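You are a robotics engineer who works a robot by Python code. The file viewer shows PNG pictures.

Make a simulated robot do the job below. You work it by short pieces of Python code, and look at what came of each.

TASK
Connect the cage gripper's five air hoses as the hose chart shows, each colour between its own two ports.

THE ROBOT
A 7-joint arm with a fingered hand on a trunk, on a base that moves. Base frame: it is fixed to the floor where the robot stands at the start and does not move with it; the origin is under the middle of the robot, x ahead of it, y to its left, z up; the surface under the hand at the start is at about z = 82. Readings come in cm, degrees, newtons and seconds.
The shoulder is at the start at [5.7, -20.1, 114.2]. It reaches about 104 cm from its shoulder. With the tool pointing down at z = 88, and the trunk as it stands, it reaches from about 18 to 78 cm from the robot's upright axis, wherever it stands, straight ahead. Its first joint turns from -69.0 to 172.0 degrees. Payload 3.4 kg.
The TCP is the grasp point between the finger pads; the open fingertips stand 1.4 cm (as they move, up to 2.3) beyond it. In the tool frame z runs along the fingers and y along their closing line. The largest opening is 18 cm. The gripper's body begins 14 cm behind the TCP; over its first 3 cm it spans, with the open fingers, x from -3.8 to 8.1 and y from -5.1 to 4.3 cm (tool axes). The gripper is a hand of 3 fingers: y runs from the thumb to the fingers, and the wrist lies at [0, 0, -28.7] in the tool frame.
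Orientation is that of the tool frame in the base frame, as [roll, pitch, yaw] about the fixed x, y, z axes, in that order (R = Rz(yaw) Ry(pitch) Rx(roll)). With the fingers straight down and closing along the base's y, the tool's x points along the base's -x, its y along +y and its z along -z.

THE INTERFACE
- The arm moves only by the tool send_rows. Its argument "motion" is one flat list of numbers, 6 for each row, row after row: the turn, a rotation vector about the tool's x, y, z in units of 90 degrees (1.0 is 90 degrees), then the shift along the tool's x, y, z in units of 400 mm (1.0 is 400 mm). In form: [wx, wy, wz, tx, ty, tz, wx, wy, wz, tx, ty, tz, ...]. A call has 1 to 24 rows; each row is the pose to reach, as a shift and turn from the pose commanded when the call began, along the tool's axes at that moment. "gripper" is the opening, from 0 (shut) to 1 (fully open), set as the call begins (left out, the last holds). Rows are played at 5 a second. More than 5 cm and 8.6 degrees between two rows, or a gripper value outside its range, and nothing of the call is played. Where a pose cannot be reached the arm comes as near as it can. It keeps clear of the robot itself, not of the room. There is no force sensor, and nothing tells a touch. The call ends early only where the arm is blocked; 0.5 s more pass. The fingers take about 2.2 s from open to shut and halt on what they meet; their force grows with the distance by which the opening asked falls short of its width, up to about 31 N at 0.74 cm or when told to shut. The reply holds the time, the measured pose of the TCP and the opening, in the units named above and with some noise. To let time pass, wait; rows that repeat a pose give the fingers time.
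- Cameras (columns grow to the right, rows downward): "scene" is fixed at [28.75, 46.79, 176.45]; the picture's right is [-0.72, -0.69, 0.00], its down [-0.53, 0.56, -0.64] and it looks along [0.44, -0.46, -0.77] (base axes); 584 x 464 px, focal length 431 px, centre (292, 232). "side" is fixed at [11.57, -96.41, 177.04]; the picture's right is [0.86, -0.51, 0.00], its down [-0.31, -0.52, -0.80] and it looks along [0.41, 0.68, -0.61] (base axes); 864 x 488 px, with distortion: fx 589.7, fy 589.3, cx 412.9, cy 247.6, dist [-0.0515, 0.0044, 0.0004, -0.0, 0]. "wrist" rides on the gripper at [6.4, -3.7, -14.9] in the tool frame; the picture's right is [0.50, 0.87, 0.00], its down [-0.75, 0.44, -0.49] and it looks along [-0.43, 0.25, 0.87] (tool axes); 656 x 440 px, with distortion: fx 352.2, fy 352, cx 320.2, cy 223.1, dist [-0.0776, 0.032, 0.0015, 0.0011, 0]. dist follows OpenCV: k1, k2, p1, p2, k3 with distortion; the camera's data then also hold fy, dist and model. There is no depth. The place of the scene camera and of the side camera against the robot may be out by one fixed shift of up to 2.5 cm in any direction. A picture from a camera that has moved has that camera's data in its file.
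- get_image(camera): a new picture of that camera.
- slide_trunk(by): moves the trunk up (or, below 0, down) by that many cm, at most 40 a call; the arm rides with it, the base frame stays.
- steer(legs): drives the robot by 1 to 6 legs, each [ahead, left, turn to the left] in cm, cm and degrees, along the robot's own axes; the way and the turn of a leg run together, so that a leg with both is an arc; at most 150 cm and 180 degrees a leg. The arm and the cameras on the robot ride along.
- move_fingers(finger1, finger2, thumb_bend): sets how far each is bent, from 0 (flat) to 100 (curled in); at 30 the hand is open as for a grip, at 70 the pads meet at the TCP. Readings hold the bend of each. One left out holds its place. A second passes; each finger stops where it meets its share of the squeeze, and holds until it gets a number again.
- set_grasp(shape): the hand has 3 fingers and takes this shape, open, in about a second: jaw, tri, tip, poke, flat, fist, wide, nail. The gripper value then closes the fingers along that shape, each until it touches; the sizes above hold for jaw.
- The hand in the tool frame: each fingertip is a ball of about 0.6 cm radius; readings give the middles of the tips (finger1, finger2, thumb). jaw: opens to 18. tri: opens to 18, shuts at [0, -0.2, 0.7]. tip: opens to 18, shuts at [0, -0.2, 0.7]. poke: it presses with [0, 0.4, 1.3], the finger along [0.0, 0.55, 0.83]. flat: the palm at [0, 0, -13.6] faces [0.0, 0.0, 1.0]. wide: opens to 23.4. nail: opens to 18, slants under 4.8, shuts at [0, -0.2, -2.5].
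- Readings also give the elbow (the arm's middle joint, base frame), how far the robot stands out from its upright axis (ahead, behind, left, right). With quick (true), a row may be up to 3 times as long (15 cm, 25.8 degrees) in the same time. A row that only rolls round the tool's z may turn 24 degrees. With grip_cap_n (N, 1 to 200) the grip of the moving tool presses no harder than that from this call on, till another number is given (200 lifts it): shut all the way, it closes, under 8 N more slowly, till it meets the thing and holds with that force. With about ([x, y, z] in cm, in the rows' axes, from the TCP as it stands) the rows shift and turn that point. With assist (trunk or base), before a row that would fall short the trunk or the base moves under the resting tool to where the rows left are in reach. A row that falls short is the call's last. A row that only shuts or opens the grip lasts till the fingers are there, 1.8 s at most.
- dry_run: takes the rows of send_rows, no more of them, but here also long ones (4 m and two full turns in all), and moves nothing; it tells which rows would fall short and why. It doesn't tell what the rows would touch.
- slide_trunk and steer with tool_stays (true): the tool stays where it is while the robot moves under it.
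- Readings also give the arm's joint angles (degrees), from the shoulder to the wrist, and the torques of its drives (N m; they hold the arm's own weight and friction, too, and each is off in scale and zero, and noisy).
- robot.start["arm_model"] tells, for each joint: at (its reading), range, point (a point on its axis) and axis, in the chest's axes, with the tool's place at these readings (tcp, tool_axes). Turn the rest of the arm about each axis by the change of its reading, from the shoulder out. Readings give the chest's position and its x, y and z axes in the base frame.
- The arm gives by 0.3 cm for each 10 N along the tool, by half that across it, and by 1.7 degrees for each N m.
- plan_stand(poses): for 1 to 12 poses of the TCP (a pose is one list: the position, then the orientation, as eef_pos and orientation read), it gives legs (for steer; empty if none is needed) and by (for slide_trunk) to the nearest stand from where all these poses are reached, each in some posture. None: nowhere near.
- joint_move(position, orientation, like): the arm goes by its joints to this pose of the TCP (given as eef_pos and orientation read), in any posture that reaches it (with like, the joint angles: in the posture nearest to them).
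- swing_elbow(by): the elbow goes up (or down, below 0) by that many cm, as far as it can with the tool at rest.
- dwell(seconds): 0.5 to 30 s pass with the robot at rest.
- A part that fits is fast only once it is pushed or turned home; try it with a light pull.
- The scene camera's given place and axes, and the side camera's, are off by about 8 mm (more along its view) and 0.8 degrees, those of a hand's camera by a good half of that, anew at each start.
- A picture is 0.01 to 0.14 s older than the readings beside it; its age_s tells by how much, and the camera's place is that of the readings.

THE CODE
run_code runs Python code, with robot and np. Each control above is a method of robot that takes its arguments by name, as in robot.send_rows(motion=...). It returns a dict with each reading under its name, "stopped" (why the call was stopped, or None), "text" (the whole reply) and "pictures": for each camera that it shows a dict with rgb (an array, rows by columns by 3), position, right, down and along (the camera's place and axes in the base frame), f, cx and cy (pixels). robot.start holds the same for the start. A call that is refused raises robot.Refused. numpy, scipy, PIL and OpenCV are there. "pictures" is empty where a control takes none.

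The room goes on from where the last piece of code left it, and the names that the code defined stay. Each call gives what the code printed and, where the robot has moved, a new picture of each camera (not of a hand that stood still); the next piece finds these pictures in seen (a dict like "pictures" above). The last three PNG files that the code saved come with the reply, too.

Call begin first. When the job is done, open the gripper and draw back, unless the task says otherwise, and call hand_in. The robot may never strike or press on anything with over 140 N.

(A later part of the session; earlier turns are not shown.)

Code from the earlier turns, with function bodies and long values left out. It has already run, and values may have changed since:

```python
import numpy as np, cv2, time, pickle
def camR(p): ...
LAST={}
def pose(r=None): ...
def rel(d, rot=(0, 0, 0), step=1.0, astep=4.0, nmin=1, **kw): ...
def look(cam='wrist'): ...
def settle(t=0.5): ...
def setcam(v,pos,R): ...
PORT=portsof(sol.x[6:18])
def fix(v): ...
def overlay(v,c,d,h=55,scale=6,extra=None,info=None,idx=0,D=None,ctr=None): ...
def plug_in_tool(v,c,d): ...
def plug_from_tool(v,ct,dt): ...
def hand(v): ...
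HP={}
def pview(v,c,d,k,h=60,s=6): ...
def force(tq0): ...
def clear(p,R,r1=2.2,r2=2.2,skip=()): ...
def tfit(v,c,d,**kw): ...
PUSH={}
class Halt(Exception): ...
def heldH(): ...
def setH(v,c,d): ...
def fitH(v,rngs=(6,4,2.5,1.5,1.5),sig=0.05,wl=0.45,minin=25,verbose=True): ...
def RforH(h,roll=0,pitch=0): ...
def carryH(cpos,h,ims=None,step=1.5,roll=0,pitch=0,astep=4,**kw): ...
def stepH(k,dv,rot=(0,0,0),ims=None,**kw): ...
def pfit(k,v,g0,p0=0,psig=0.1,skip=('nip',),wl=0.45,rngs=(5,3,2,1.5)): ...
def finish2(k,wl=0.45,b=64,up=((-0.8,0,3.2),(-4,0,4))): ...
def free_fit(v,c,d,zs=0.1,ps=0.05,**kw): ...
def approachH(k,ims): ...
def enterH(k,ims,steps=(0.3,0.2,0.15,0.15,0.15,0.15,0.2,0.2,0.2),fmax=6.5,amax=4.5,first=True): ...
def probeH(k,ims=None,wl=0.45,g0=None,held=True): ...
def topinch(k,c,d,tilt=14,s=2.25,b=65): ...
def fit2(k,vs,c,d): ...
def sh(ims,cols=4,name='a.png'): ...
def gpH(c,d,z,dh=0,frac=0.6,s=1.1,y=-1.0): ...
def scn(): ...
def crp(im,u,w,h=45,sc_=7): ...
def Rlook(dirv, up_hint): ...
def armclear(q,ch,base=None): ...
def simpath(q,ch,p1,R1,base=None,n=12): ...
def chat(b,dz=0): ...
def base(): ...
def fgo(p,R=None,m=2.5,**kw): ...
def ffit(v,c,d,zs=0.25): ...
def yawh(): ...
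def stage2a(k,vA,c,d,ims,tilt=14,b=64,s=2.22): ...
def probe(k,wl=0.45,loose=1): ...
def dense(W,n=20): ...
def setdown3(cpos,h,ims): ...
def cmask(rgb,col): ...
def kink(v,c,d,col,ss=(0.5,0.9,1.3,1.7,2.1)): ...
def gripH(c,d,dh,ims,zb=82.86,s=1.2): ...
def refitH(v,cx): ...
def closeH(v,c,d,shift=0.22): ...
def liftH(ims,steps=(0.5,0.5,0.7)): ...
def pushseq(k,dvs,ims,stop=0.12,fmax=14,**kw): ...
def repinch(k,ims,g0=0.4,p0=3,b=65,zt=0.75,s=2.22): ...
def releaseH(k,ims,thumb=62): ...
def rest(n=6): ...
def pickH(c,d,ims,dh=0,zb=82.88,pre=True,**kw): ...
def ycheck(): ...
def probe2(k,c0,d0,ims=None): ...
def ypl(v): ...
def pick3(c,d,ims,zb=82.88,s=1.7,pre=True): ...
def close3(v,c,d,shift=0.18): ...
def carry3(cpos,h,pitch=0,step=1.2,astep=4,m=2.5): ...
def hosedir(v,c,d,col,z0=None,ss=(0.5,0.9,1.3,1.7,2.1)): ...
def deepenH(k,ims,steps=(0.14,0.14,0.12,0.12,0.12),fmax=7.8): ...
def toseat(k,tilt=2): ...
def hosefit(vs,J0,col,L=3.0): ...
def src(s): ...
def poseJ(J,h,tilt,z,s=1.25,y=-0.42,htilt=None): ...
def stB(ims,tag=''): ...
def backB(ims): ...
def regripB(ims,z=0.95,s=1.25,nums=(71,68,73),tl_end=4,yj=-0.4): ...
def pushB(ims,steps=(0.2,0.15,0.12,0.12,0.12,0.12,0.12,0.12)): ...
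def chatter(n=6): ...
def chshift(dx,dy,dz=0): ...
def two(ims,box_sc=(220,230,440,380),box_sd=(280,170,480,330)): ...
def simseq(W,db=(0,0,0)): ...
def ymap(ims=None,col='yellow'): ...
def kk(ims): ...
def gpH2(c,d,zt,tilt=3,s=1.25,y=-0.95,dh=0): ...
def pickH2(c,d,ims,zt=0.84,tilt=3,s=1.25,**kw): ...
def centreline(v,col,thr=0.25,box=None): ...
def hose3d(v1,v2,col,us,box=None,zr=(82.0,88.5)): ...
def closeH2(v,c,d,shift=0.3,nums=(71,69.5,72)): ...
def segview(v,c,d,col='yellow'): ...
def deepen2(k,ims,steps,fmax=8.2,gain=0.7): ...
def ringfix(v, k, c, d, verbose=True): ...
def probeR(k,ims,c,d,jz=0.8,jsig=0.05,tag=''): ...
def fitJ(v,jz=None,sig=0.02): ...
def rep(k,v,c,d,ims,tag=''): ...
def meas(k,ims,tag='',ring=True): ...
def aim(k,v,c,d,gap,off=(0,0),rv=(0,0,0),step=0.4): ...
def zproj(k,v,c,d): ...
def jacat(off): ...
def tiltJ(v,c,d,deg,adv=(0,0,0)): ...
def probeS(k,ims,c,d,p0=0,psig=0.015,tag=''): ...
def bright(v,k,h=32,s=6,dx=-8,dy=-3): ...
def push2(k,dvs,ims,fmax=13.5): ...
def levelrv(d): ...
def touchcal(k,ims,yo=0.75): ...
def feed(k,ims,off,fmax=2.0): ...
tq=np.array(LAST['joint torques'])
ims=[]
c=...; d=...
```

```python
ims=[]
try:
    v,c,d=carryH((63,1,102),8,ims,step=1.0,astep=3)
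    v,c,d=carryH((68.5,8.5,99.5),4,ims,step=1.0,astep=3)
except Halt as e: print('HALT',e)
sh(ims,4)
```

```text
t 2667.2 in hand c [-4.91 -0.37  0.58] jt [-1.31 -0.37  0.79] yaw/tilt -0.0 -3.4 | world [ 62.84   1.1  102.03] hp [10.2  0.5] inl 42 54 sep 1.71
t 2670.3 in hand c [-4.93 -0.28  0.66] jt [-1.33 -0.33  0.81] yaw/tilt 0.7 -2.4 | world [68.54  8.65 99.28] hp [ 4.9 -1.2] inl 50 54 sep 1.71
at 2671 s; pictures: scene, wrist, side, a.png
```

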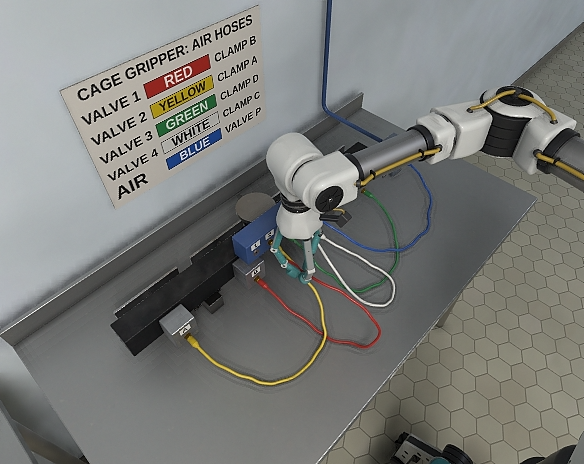

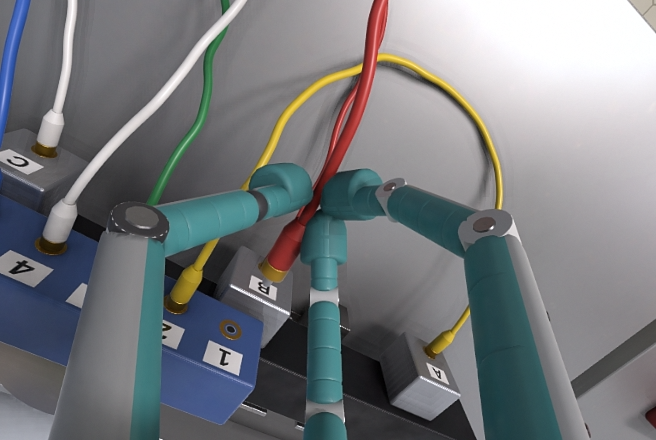

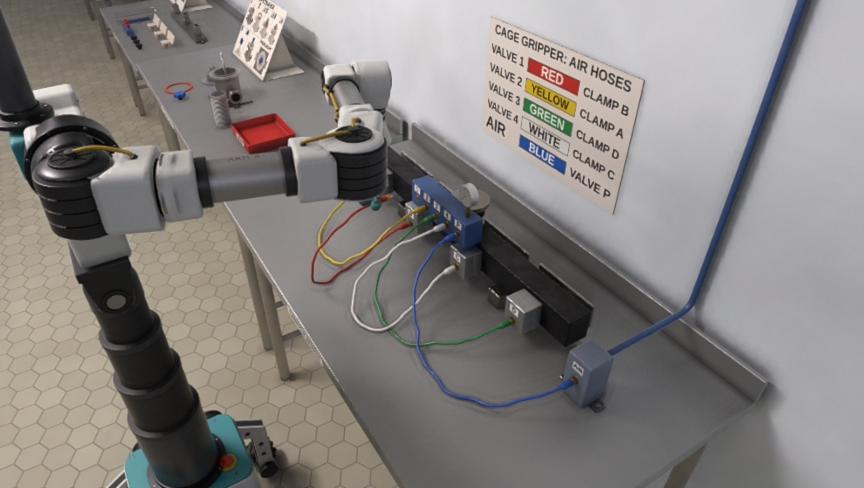

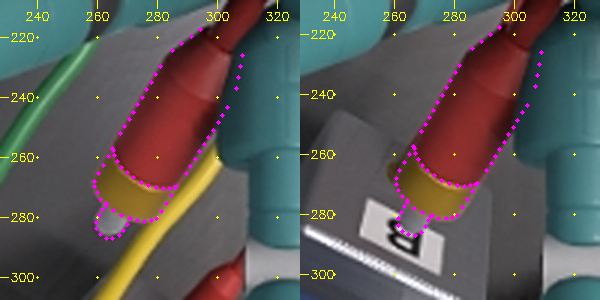

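```python
ims=[]
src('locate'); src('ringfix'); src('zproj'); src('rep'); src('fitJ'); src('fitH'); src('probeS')
try:
    print(PORT['1'],PORT['2'])
    v,c,d=carryH((72,9.7,95.9),0,ims,step=0.8,astep=3)
    PUSH['tq0']=np.array(LAST['joint torques'])
    v,c,d=meas('1',ims)
except Halt as e: print('HALT',e)
sh(ims,2)
```

```text
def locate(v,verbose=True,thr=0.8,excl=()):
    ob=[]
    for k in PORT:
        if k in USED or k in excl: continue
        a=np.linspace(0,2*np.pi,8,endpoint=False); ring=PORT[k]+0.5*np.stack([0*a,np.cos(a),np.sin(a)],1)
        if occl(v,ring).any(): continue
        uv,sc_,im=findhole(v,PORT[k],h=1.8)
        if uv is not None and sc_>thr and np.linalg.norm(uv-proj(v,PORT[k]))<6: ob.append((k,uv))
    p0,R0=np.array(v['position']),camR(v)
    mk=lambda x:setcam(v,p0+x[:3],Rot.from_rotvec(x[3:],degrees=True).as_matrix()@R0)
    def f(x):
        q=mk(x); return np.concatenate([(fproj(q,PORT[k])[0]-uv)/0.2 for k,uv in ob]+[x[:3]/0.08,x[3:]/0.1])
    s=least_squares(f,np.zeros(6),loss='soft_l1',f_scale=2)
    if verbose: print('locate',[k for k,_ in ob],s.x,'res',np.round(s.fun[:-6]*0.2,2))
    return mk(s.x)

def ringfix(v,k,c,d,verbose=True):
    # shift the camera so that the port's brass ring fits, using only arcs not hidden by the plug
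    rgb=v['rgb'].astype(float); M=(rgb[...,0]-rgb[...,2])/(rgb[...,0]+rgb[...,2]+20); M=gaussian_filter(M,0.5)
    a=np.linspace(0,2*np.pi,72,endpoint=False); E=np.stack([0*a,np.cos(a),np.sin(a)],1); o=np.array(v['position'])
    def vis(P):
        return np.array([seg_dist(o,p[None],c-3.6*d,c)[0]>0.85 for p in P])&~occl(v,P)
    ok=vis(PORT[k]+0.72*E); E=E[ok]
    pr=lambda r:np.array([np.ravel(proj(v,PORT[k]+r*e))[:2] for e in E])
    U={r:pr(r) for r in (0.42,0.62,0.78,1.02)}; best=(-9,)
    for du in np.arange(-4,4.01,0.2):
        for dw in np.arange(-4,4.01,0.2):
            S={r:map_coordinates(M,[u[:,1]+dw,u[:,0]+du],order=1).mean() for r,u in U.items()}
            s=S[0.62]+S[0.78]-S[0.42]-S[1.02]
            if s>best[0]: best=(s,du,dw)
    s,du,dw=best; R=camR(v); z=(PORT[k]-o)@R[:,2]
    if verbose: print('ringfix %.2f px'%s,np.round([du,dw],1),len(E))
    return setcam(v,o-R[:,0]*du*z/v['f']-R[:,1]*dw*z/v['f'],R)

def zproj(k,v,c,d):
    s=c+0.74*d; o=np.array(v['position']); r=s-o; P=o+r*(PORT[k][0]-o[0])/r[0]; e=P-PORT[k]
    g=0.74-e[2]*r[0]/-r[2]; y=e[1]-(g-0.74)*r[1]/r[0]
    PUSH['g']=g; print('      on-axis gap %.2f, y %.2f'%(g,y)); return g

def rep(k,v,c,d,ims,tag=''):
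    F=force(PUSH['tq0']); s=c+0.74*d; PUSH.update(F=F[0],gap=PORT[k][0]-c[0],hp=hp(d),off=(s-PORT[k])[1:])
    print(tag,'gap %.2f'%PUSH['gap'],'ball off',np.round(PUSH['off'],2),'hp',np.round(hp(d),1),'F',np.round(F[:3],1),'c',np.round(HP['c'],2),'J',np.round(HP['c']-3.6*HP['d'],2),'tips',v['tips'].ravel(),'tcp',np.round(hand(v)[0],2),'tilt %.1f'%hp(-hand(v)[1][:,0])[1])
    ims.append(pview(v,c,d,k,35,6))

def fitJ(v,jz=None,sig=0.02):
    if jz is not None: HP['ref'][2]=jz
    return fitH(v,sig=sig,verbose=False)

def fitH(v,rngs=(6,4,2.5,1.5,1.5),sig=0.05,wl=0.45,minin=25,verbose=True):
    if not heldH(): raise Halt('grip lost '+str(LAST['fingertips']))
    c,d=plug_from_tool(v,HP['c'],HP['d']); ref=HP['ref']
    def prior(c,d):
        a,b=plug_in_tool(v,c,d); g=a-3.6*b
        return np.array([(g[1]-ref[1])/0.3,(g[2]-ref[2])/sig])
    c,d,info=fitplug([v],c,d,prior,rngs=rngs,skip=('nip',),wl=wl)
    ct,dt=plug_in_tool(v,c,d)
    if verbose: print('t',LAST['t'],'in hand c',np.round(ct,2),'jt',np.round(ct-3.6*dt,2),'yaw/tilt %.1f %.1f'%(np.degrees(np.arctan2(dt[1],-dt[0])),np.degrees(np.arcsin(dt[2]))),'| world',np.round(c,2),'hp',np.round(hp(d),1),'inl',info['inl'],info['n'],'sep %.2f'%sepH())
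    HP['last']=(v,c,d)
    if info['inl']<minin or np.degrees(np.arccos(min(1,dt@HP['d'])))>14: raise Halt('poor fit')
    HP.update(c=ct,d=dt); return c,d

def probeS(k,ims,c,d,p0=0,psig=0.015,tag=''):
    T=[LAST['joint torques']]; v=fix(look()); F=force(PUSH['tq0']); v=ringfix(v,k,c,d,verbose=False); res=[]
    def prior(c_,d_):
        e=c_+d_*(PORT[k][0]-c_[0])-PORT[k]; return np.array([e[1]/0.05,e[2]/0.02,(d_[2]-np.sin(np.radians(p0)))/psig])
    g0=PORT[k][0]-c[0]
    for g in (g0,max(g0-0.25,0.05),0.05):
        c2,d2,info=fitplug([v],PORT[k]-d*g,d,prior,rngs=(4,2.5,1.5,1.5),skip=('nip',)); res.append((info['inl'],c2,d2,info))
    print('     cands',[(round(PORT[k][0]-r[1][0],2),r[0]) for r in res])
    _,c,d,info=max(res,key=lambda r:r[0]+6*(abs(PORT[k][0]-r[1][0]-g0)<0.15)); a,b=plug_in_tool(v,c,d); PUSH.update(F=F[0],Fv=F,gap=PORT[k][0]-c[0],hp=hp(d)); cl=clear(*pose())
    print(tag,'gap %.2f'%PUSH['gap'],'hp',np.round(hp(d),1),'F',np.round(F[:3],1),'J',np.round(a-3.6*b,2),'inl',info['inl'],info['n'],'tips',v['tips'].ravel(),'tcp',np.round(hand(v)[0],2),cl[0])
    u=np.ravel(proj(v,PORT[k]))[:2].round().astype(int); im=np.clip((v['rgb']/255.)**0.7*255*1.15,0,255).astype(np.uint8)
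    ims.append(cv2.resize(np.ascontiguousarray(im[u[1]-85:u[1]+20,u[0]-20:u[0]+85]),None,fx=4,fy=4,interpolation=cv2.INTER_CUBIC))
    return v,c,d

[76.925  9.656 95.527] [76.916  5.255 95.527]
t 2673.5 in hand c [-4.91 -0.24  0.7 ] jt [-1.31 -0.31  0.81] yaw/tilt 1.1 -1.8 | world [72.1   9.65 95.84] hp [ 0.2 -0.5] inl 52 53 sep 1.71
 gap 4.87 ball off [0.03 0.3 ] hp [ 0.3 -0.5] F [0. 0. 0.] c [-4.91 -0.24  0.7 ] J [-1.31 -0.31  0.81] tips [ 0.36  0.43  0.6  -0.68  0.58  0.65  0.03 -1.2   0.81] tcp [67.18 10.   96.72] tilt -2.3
at 2674 s; pictures: scene, wrist, side, a.png
```

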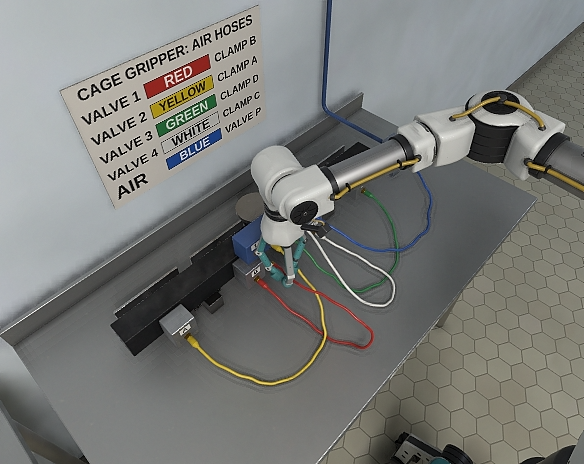

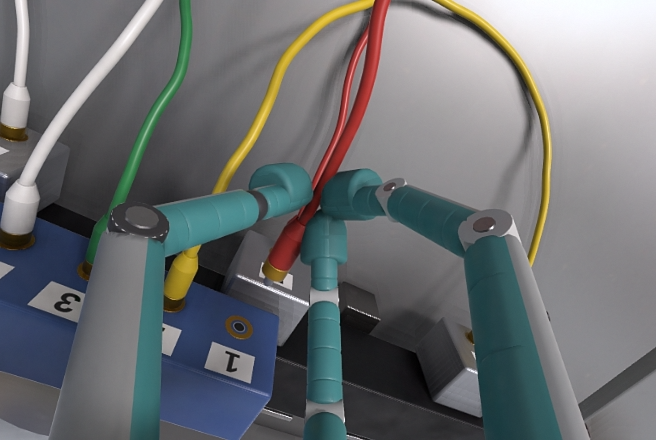

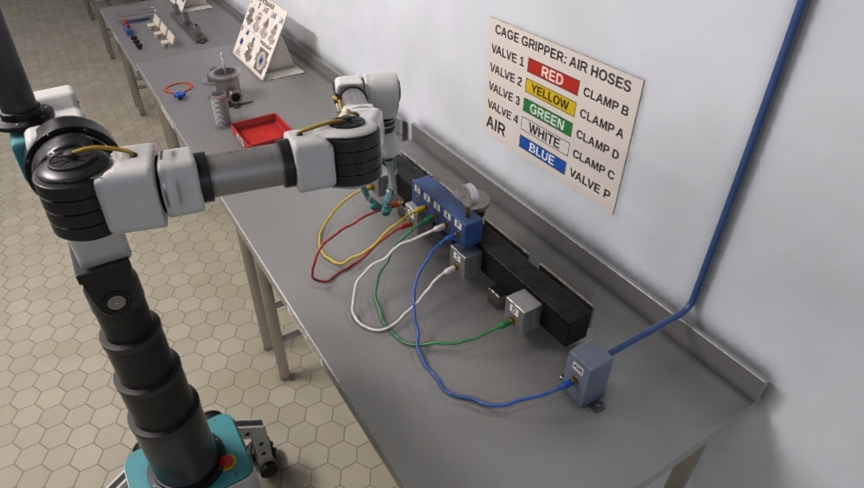

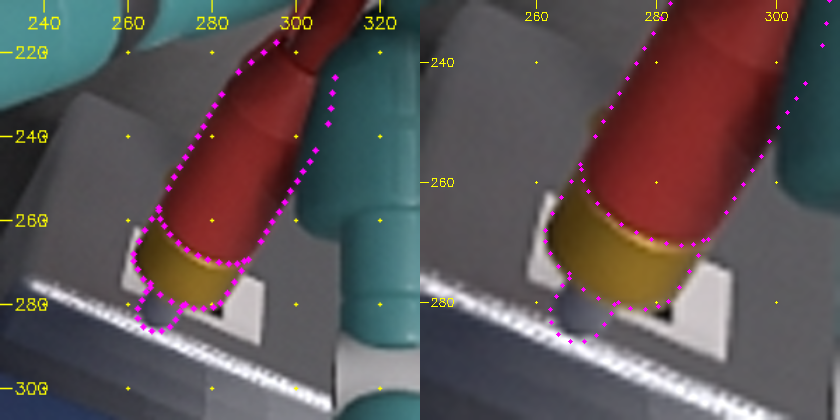

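```python
ims=[]
try:
    p,R=pose(); print(clear(p+[4.4,0,-0.3],R))
    v,c,d,bias=touchcal('1',ims)
except Halt as e: print('HALT',e)
sh(ims,4)
```

```text
[(0.78, 'valve', 22), (1.12, 'plug2', 35), (3.67, 'clampB', 17)]
 gap 4.84 ball off [-0.01  0.33] hp [ 0.3 -0.2] F [0. 0. 0.] c [-4.9  -0.24  0.68] J [-1.3  -0.32  0.81] tips [ 0.36  0.43  0.6  -0.68  0.58  0.65  0.03 -1.2   0.81] tcp [67.22  9.96 96.73] tilt -2.3
 gap 2.32 ball off [0.7  0.02] hp [ 0.4 -0.9] F [-0.3 -0.3  0.9] c [-4.93 -0.22  0.75] J [-1.33 -0.32  0.81] tips [ 0.36  0.43  0.6  -0.68  0.58  0.65  0.03 -1.2   0.81] tcp [69.72 10.68 96.47] tilt -1.8
 gap 1.54 ball off [0.83 0.03] hp [ 0.9 -0.5] F [0. 0. 0.] c [-4.92 -0.19  0.73] J [-1.32 -0.33  0.81] tips [ 0.36  0.43  0.6  -0.68  0.58  0.65  0.03 -1.2   0.81] tcp [70.5  10.77 96.45] tilt -1.8
 gap 1.37 ball off [ 0.91 -0.07] hp [ 1.2 -1.1] F [ 0.   0.  -0.1] c [-4.94 -0.18  0.77] J [-1.34 -0.33  0.81] tips [ 0.36  0.43  0.6  -0.68  0.58  0.65  0.03 -1.2   0.81] tcp [70.65 10.83 96.39] tilt -1.8
 gap 1.27 ball off [ 0.85 -0.01] hp [ 1.1 -0.7] F [ 0.2  0.3 -0.6] c [-4.92 -0.18  0.74] J [-1.33 -0.32  0.81] tips [ 0.36  0.43  0.6  -0.68  0.58  0.65  0.03 -1.2   0.81] tcp [70.77 10.78 96.42] tilt -1.8
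 gap 1.15 ball off [ 0.91 -0.04] hp [ 1.1 -0.6] F [ 0.1 -0.1  0.2] c [-4.92 -0.18  0.74] J [-1.32 -0.33  0.81] tips [ 0.36  0.43  0.6  -0.68  0.58  0.65  0.03 -1.2   0.81] tcp [70.88 10.84 96.38] tilt -1.8
 gap 1.00 ball off [ 0.96 -0.07] hp [ 1.2 -0.4] F [ 0.1 -0.   0.1] c [-4.91 -0.18  0.73] J [-1.31 -0.33  0.81] tips [ 0.36  0.43  0.6  -0.68  0.58  0.65  0.03 -1.2   0.81] tcp [71.04 10.88 96.34] tilt -1.8
 gap 0.88 ball off [ 0.93 -0.05] hp [ 1.3 -1.2] F [-0.5  0.3  0.8] c [-4.92 -0.16  0.77] J [-1.32 -0.32  0.81] tips [ 0.36  0.43  0.6  -0.68  0.58  0.65  0.03 -1.2   0.81] tcp [71.16 10.83 96.41] tilt -1.8
 gap 0.86 ball off [0.89 0.03] hp [ 0.2 -0.1] F [ 1.7  0.1 -0.1] c [-4.87 -0.23  0.7 ] J [-1.27 -0.33  0.81] tips [ 0.36  0.43  0.6  -0.68  0.58  0.65  0.03 -1.2   0.81] tcp [71.23 10.88 96.41] tilt -1.8
bias (true-est) [-0.182 -0.054  0.243] [(1.23, 'valve', 22), (1.99, 'plug2', 35)]
at 2686 s; pictures: scene, wrist, side, a.png
```

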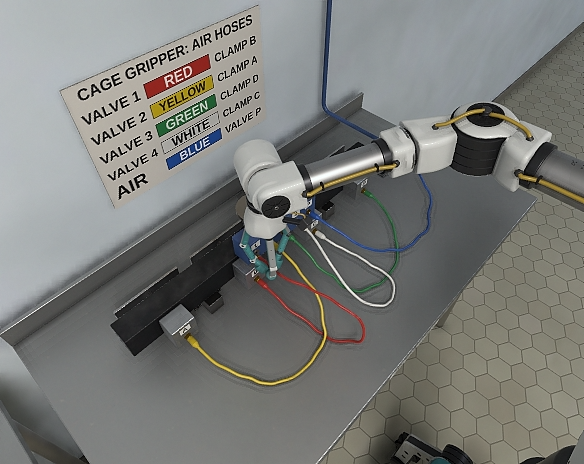

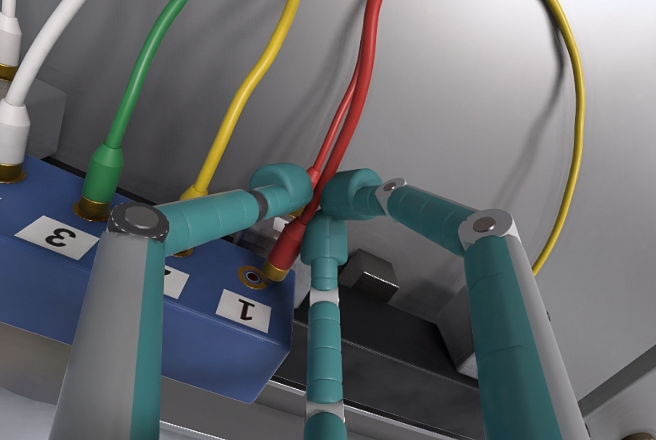

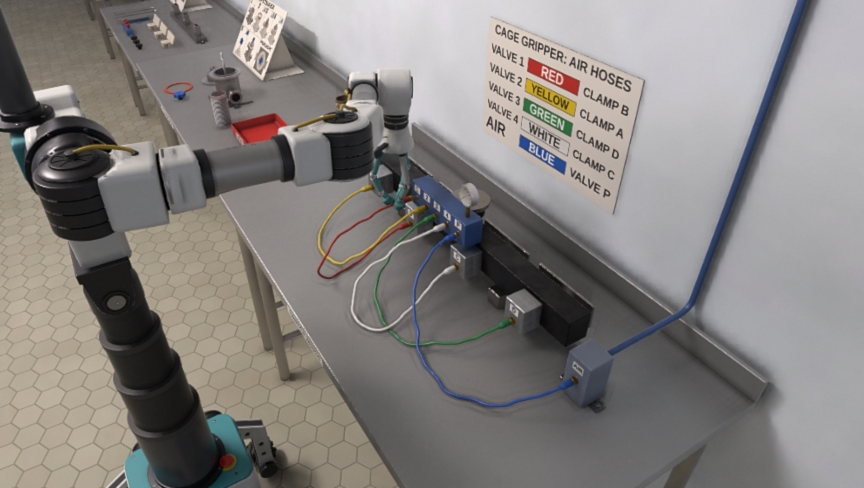

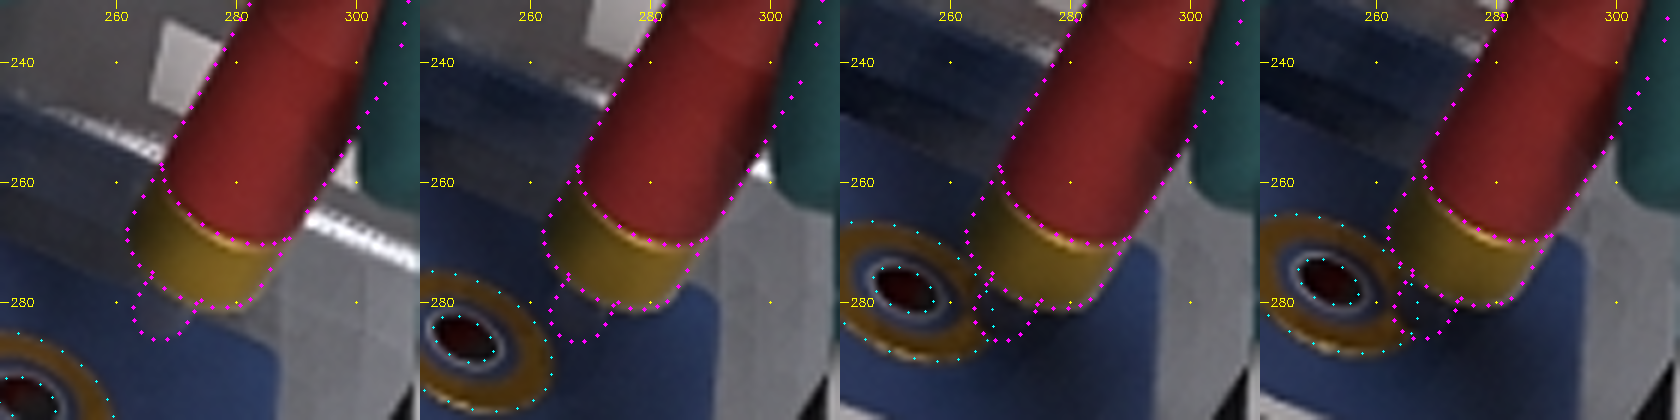

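```python
ims=[]
try:
    v,c,d=feed('1',ims,(0.05,-0.27))
except Halt as e: print('HALT',e)
sh(ims,4)
```

```text
gap 1.42 ball off [ 0.86 -0.09] hp [ 1.2 -0.9] F [-0.2  0.5 -0. ] c [-4.92 -0.17  0.75] J [-1.32 -0.33  0.81] tips [ 0.36  0.43  0.6  -0.68  0.58  0.65  0.03 -1.2   0.81] tcp [70.62 10.78 96.36] tilt -1.8
 gap 1.26 ball off [ 0.13 -0.24] hp [ 1.8 -2. ] F [ 0.1  0.  -0.2] c [-4.94 -0.11  0.83] J [-1.35 -0.3   0.82] tips [ 0.36  0.43  0.6  -0.68  0.58  0.65  0.03 -1.2   0.81] tcp [70.75  9.98 96.3 ] tilt -1.8
 gap 1.07 ball off [ 0.1  -0.28] hp [ 2.  -2.1] F [-0.1  0.3  0.1] c [-4.94 -0.1   0.84] J [-1.34 -0.3   0.82] tips [ 0.36  0.43  0.6  -0.68  0.58  0.65  0.03 -1.2   0.81] tcp [70.95  9.94 96.27] tilt -1.8
 gap 0.93 ball off [ 0.08 -0.4 ] hp [ 2.2 -2.6] F [0.  0.  0.1] c [-4.94 -0.08  0.87] J [-1.35 -0.3   0.81] tips [ 0.36  0.43  0.6  -0.68  0.58  0.65  0.03 -1.2   0.81] tcp [71.09  9.9  96.19] tilt -1.8
      on-axis gap 1.22, y -0.01
 gap 0.78 ball off [ 0.07 -0.21] hp [ 2.4 -1.5] F [ 1.1  0.2 -0.2] c [-4.93 -0.07  0.8 ] J [-1.33 -0.3   0.81] tips [ 0.36  0.43  0.6  -0.68  0.58  0.65  0.03 -1.2   0.81] tcp [71.25  9.87 96.29] tilt -1.8
      on-axis gap 0.94, y 0.02
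 gap 0.76 ball off [ 0.06 -0.16] hp [ 1.8 -1. ] F [ 2.1  0.1 -0.5] c [-4.9  -0.1   0.76] J [-1.3  -0.3   0.81] tips [ 0.36  0.43  0.6  -0.68  0.58  0.65  0.03 -1.2   0.81] tcp [71.3   9.9  96.29] tilt -1.8
      on-axis gap 0.88, y 0.02
at 2694 s; pictures: scene, wrist, side, a.png
```

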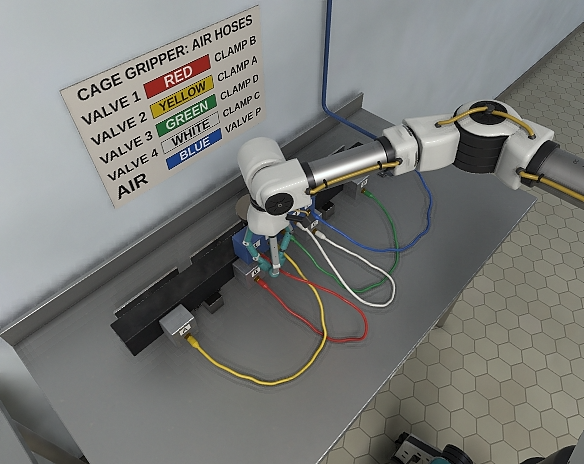

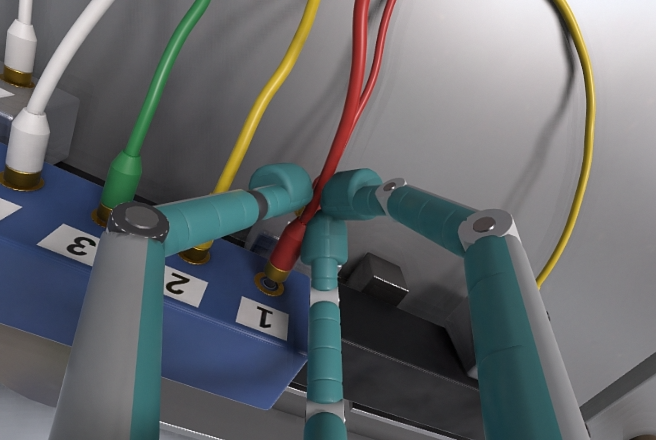

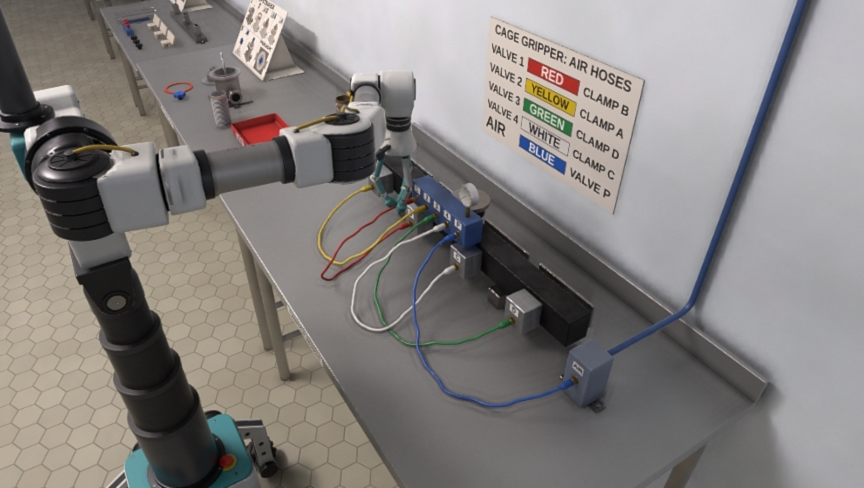

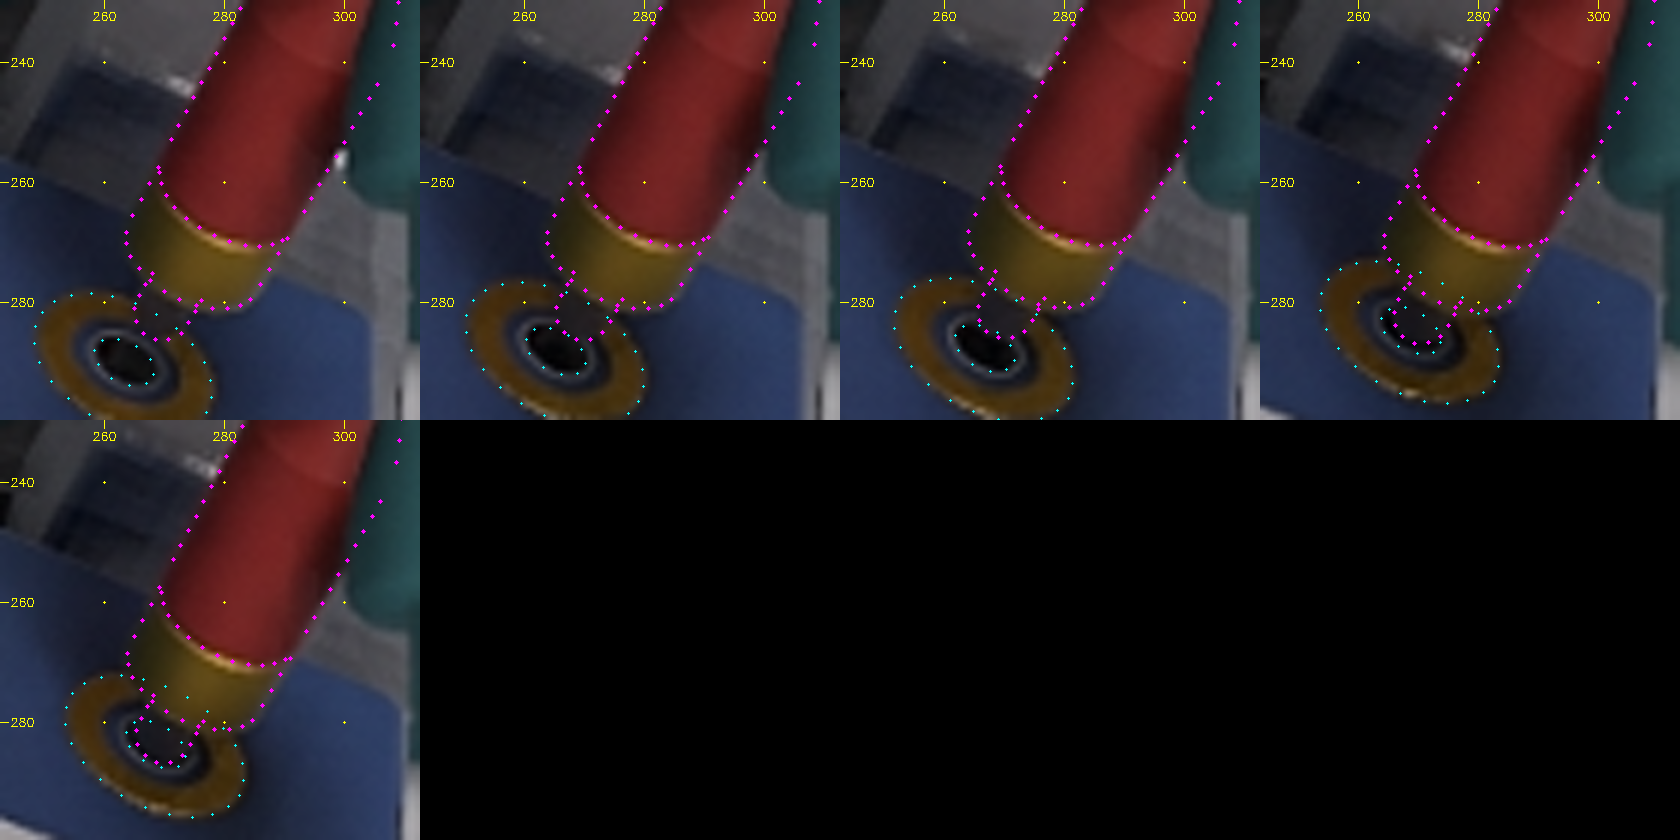

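```python
ims=[]
try:
    for i in range(3):
        rel([0.15,0,0],step=0.25); settle(); v,c,d=meas('1',ims); zproj('1',v,c,d)
        if PUSH['F']>6.5 or np.abs(PUSH['hp']).max()>6: break
except Halt as e: print('HALT',e)
sh(ims,4)
```

```text
gap 0.65 ball off [ 0.06 -0.22] hp [ 2.2 -1.1] F [ 3.3  0.2 -0.3] c [-4.88 -0.08  0.76] J [-1.29 -0.3   0.81] tips [ 0.36  0.43  0.6  -0.68  0.58  0.65  0.03 -1.2   0.81] tcp [71.42  9.87 96.24] tilt -1.9
      on-axis gap 0.82, y 0.01
 gap 0.65 ball off [ 0.01 -0.11] hp [1.8 0.5] F [ 3.9  0.2 -0.3] c [-4.83 -0.1   0.66] J [-1.23 -0.29  0.81] tips [ 0.36  0.43  0.6  -0.68  0.58  0.65  0.03 -1.2   0.81] tcp [71.47  9.84 96.24] tilt -1.9
      on-axis gap 0.73, y -0.01
 gap 0.59 ball off [0.2  0.14] hp [1.6 0.9] F [4.4 0.2 0.1] c [-4.71 -0.13  0.63] J [-1.12 -0.31  0.81] tips [ 0.5   0.36  0.55 -0.68  0.58  0.65  0.03 -1.2   0.81] tcp [71.66 10.06 96.46] tilt -2.1
      on-axis gap 0.49, y 0.23
at 2697 s; pictures: scene, wrist, side, a.png
```

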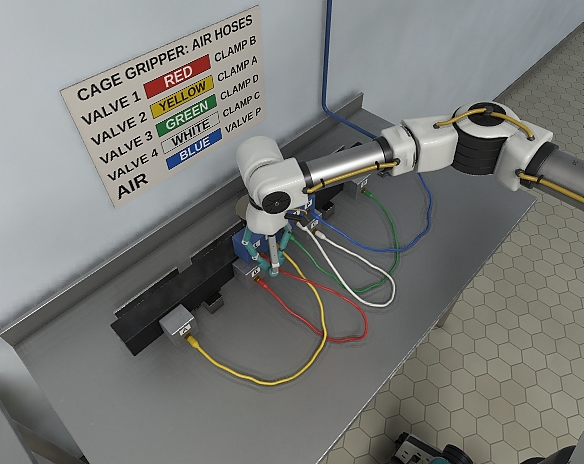

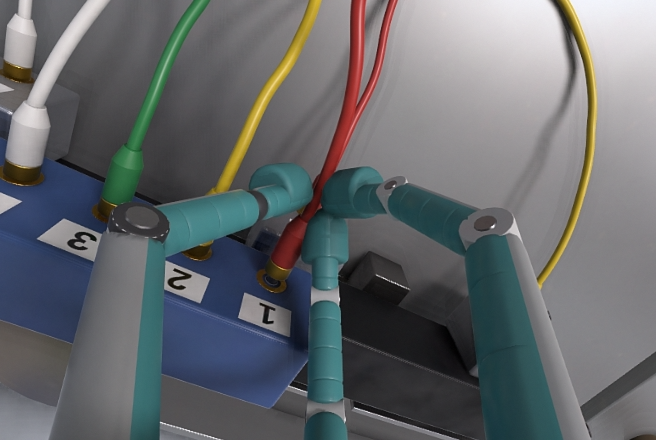

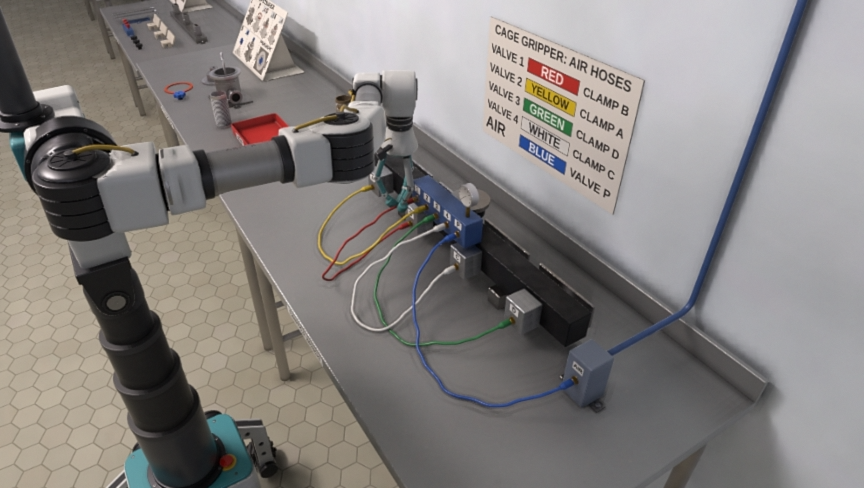

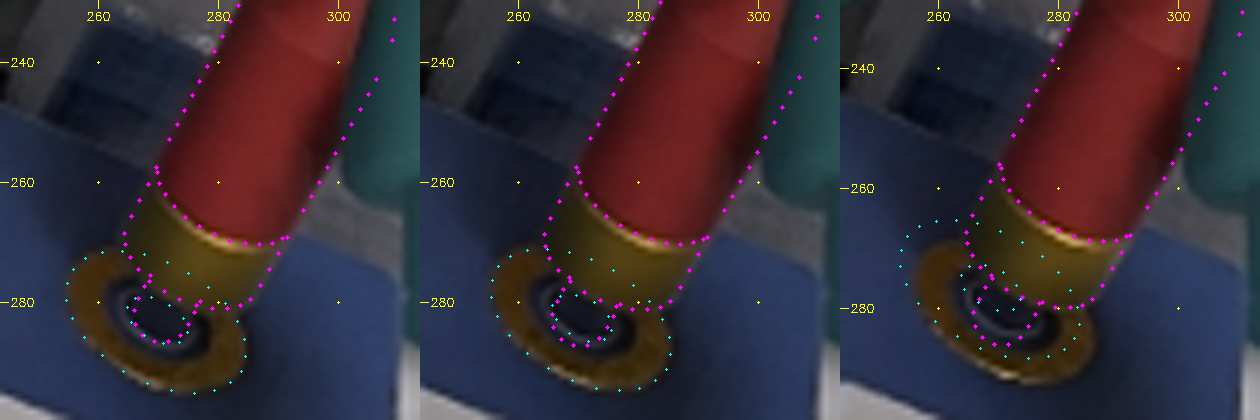

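```python
ims=[]
def measR(k,ims,pre):
    v=fix(look()); c,d=fitJ(v)
    v=setcam(v,np.array(v['position'])+pre,camR(v)); c,d=plug_from_tool(v,HP['c'],HP['d'])
    v=ringfix(v,k,c+d*0.5,d,verbose=True); c,d=plug_from_tool(v,HP['c'],HP['d'])
    rep(k,v,c,d,ims,''); zproj(k,v,c,d); return v,c,d
try:
    v,c,d=measR('1',ims,np.zeros(3)); print(pose()[0], hand(fix(look()))[0])
    v,c,d=measR('1',ims,np.array([-0.05,-0.1,-0.1]))
except Halt as e: print('HALT',e)
sh(ims,4)
```

```text
ringfix 1.20 px [-1.8 -4. ] 1
 gap 0.56 ball off [0.22 0.18] hp [1.5 1.1] F [4.4 0.2 0.1] c [-4.7  -0.13  0.62] J [-1.11 -0.3   0.81] tips [ 0.5   0.36  0.55 -0.68  0.58  0.65  0.03 -1.2   0.81] tcp [71.69 10.08 96.48] tilt -2.1
      on-axis gap 0.43, y 0.26
[71.58  9.87 96.39] [71.563  9.907 96.372]
ringfix 1.12 px [-0.4 -1.6] 18
 gap 0.67 ball off [ 0.02 -0.03] hp [1.8 0.5] F [4.4 0.2 0.1] c [-4.72 -0.12  0.65] J [-1.13 -0.31  0.81] tips [ 0.5   0.36  0.55 -0.68  0.58  0.65  0.03 -1.2   0.81] tcp [71.57  9.86 96.31] tilt -2.1
      on-axis gap 0.69, y 0.01
at 2697 s; pictures: a.png
```

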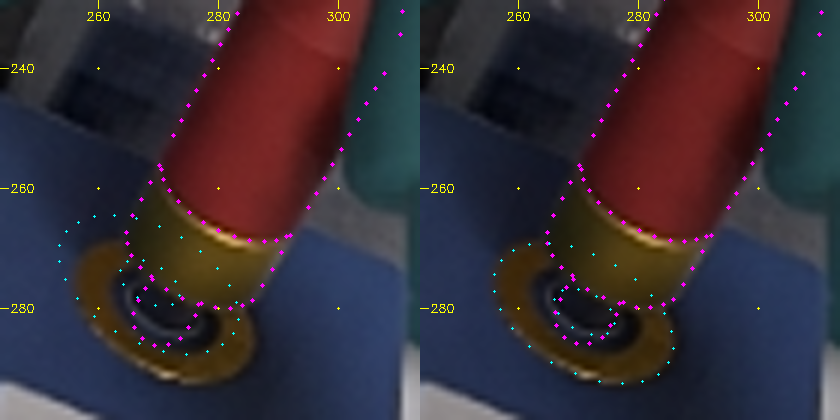

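```python
ims=[]
def measR(k,ims,pre=np.array([-0.03,-0.05,-0.05])):
    v=fix(look()); c,d=fitJ(v)
    v=setcam(v,np.array(v['position'])+pre,camR(v)); c,d=plug_from_tool(v,HP['c'],HP['d'])
    v=ringfix(v,k,c,d,verbose=True); c,d=plug_from_tool(v,HP['c'],HP['d'])
    rep(k,v,c,d,ims,''); zproj(k,v,c,d); return v,c,d
try:
    for i in range(3):
        Fp=PUSH['F']
        rel([0.15,0,0],step=0.25); settle(); v,c,d=measR('1',ims)
        if PUSH['F']>7.8 or np.abs(PUSH['hp']).max()>6 or PUSH['F']<Fp+0.3: break
except Halt as e: print('HALT',e)
sh(ims,4)
```

```text
ringfix 1.13 px [ 0.  -1.8] 40
 gap 0.59 ball off [ 0.   -0.01] hp [5.  2.6] F [4.4 0.1 0.6] c [-4.6  -0.16  0.52] J [-1.04 -0.55  0.81] tips [ 0.5   0.36  0.55 -0.81  0.35  0.86  0.   -1.3   0.83] tcp [71.76  9.85 96.17] tilt -2.1
      on-axis gap 0.60, y 0.00
at 2700 s; pictures: scene, wrist, side, a.png
```

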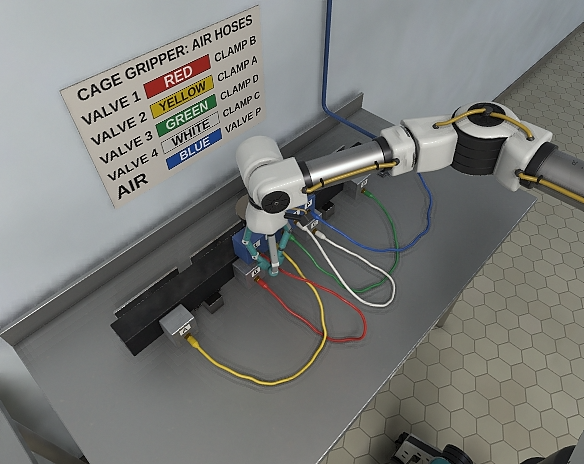

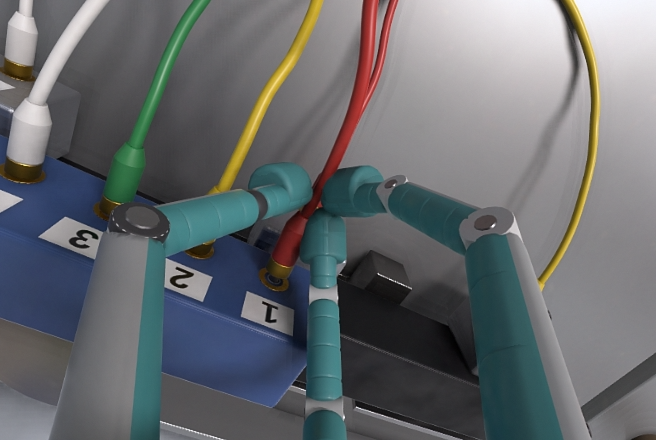

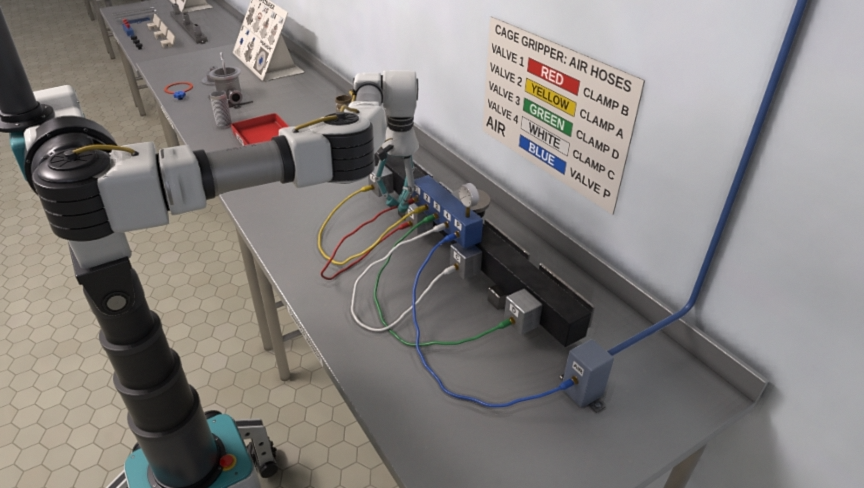

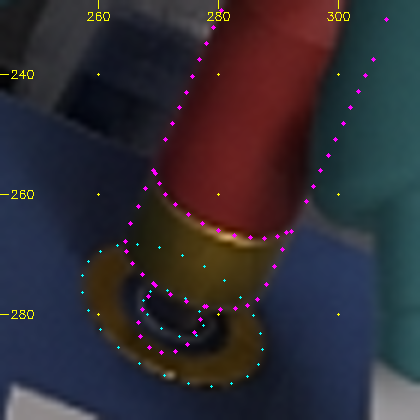

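```python
ims=[]
try:
    v2,c2,d2=probeS('1',ims,c,d,p0=1,psig=0.04)
    rel([0.05,0.25,0.06],step=0.25); settle(); v,c,d=measR('1',ims)
    v2,c2,d2=probeS('1',ims,c,d,p0=1,psig=0.04)
except Halt as e: print('HALT',e)
sh(ims,4)
```

```text
cands [(np.float64(0.59), 46), (np.float64(0.11), 35), (np.float64(0.1), 36)]
 gap 0.59 hp [4.3 3.2] F [4.4 0.1 0.6] J [-0.97 -0.48  0.89] inl 46 48 tips [ 0.5   0.36  0.55 -0.81  0.35  0.86  0.   -1.3   0.83] tcp [71.81  9.82 96.21] (0.67, 'valve', 22)
HALT grip lost [[0.36, 0.16, 0.56], [-0.81, 0.35, 0.69], [0.06, -0.9, 0.69]]
at 2702 s; pictures: scene, wrist, side, a.png
```

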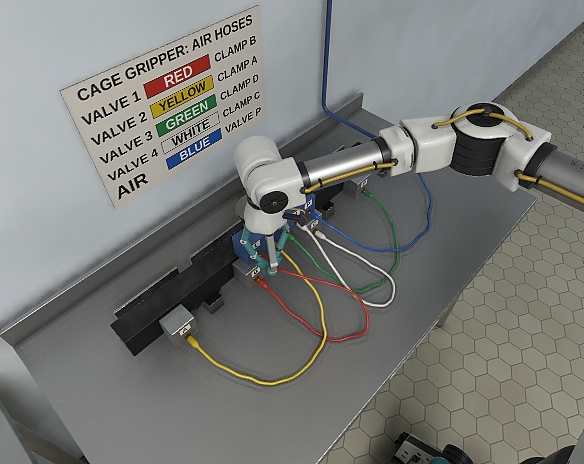

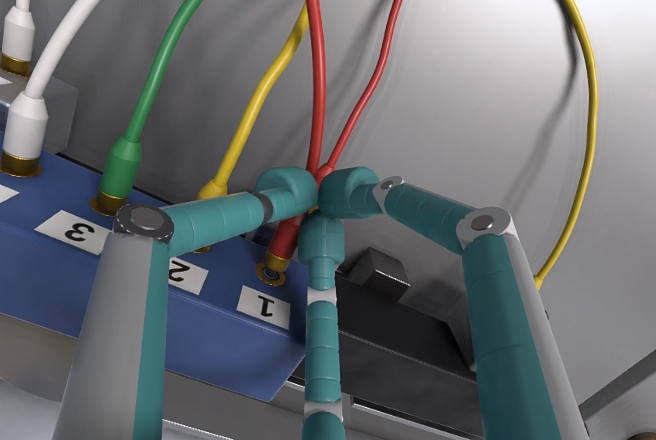

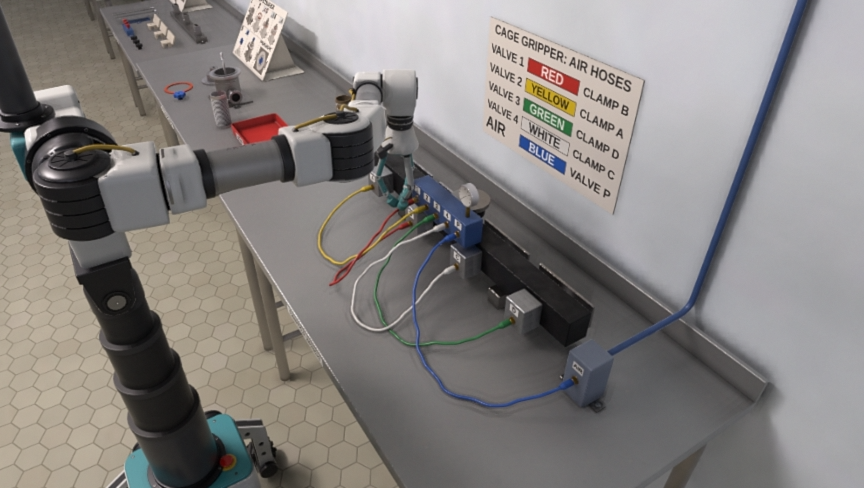

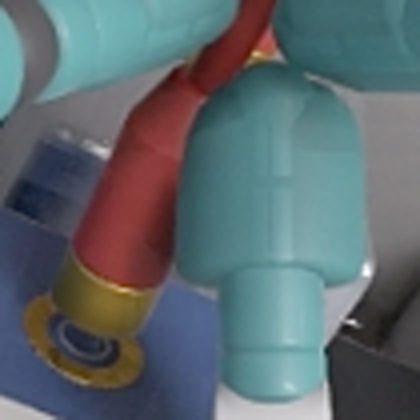

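```python
ims=[]
v3,c3,d3=probeS('1',ims,c2,d2,p0=4,psig=0.1)
ims.append(pview(v3,c3,d3,'1',45,5))
ims.append(cv2.resize(np.ascontiguousarray(v3['rgb'][130:310,220:400]),None,fx=3,fy=3,interpolation=cv2.INTER_CUBIC))
ims=[cv2.resize(i,(540,540)) for i in ims]
sh(ims,3); print(c3,d3,LAST['t'])
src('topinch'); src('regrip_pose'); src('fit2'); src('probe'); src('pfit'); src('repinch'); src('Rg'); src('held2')
```

```text
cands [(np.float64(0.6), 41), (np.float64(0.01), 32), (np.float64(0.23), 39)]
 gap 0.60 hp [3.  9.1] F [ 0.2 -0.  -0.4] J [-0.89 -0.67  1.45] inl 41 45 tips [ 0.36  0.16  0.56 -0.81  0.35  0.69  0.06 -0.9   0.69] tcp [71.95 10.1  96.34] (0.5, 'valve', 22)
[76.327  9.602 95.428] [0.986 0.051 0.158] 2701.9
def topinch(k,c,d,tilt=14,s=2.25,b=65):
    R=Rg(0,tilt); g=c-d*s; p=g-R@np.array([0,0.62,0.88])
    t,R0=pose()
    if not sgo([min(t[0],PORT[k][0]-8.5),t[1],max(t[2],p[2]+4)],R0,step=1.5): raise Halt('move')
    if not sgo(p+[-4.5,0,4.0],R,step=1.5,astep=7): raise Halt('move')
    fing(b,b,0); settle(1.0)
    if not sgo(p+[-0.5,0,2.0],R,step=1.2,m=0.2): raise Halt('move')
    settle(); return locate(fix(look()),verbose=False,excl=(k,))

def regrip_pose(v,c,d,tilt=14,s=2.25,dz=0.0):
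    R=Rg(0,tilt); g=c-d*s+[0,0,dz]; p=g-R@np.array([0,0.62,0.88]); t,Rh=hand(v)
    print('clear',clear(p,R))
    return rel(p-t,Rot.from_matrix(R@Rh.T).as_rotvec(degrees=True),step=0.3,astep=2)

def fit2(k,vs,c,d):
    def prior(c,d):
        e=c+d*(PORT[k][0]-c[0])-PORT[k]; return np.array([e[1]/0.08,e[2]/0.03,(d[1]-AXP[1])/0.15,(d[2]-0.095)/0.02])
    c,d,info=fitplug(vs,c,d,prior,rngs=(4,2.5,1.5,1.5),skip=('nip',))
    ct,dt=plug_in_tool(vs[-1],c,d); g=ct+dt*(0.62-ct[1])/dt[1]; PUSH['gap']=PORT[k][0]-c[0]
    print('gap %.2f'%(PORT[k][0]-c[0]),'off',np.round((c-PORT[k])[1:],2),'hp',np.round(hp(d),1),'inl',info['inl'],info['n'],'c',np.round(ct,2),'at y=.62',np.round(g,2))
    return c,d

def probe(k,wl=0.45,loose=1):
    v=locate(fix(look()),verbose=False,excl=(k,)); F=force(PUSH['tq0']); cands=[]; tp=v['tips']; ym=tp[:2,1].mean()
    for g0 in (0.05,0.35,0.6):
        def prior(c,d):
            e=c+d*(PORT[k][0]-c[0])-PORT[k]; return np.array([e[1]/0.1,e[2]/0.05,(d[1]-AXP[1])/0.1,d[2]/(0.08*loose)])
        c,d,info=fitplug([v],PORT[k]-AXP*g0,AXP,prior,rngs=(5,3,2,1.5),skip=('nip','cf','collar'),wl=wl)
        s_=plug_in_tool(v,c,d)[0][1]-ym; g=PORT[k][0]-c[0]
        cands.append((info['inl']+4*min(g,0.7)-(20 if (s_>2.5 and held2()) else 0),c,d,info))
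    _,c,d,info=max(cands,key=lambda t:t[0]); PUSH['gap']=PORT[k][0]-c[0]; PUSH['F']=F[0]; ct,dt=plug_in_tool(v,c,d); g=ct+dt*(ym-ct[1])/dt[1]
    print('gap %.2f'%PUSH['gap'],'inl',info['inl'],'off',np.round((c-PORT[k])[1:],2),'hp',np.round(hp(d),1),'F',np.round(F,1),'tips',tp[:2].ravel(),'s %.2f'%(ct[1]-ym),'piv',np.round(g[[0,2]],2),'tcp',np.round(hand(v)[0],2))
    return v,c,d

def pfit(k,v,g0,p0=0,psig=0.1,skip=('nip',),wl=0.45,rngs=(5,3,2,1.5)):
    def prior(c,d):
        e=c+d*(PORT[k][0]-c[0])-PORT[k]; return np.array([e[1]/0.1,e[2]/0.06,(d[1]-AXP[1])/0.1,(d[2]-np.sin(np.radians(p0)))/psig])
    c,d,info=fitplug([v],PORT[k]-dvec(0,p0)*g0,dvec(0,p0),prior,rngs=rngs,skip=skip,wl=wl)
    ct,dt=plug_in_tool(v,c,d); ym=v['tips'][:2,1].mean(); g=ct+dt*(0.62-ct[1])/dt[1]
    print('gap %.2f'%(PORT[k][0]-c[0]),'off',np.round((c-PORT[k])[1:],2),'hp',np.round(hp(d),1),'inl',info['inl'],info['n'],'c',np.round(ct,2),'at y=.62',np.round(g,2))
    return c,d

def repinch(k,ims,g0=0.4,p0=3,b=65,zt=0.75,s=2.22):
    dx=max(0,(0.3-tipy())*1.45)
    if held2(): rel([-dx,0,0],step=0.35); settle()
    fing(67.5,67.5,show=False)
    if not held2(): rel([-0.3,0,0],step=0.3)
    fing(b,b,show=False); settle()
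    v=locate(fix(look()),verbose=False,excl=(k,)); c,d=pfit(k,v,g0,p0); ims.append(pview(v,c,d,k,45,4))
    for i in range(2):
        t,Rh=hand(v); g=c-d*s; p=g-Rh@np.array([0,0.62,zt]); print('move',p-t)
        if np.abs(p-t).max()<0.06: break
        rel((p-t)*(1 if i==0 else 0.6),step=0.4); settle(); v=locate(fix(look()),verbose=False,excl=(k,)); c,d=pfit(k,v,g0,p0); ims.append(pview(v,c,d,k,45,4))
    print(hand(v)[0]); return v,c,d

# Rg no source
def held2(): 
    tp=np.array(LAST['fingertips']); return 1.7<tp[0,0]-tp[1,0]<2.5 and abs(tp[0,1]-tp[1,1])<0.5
at 2702 s; pictures: a.png
```

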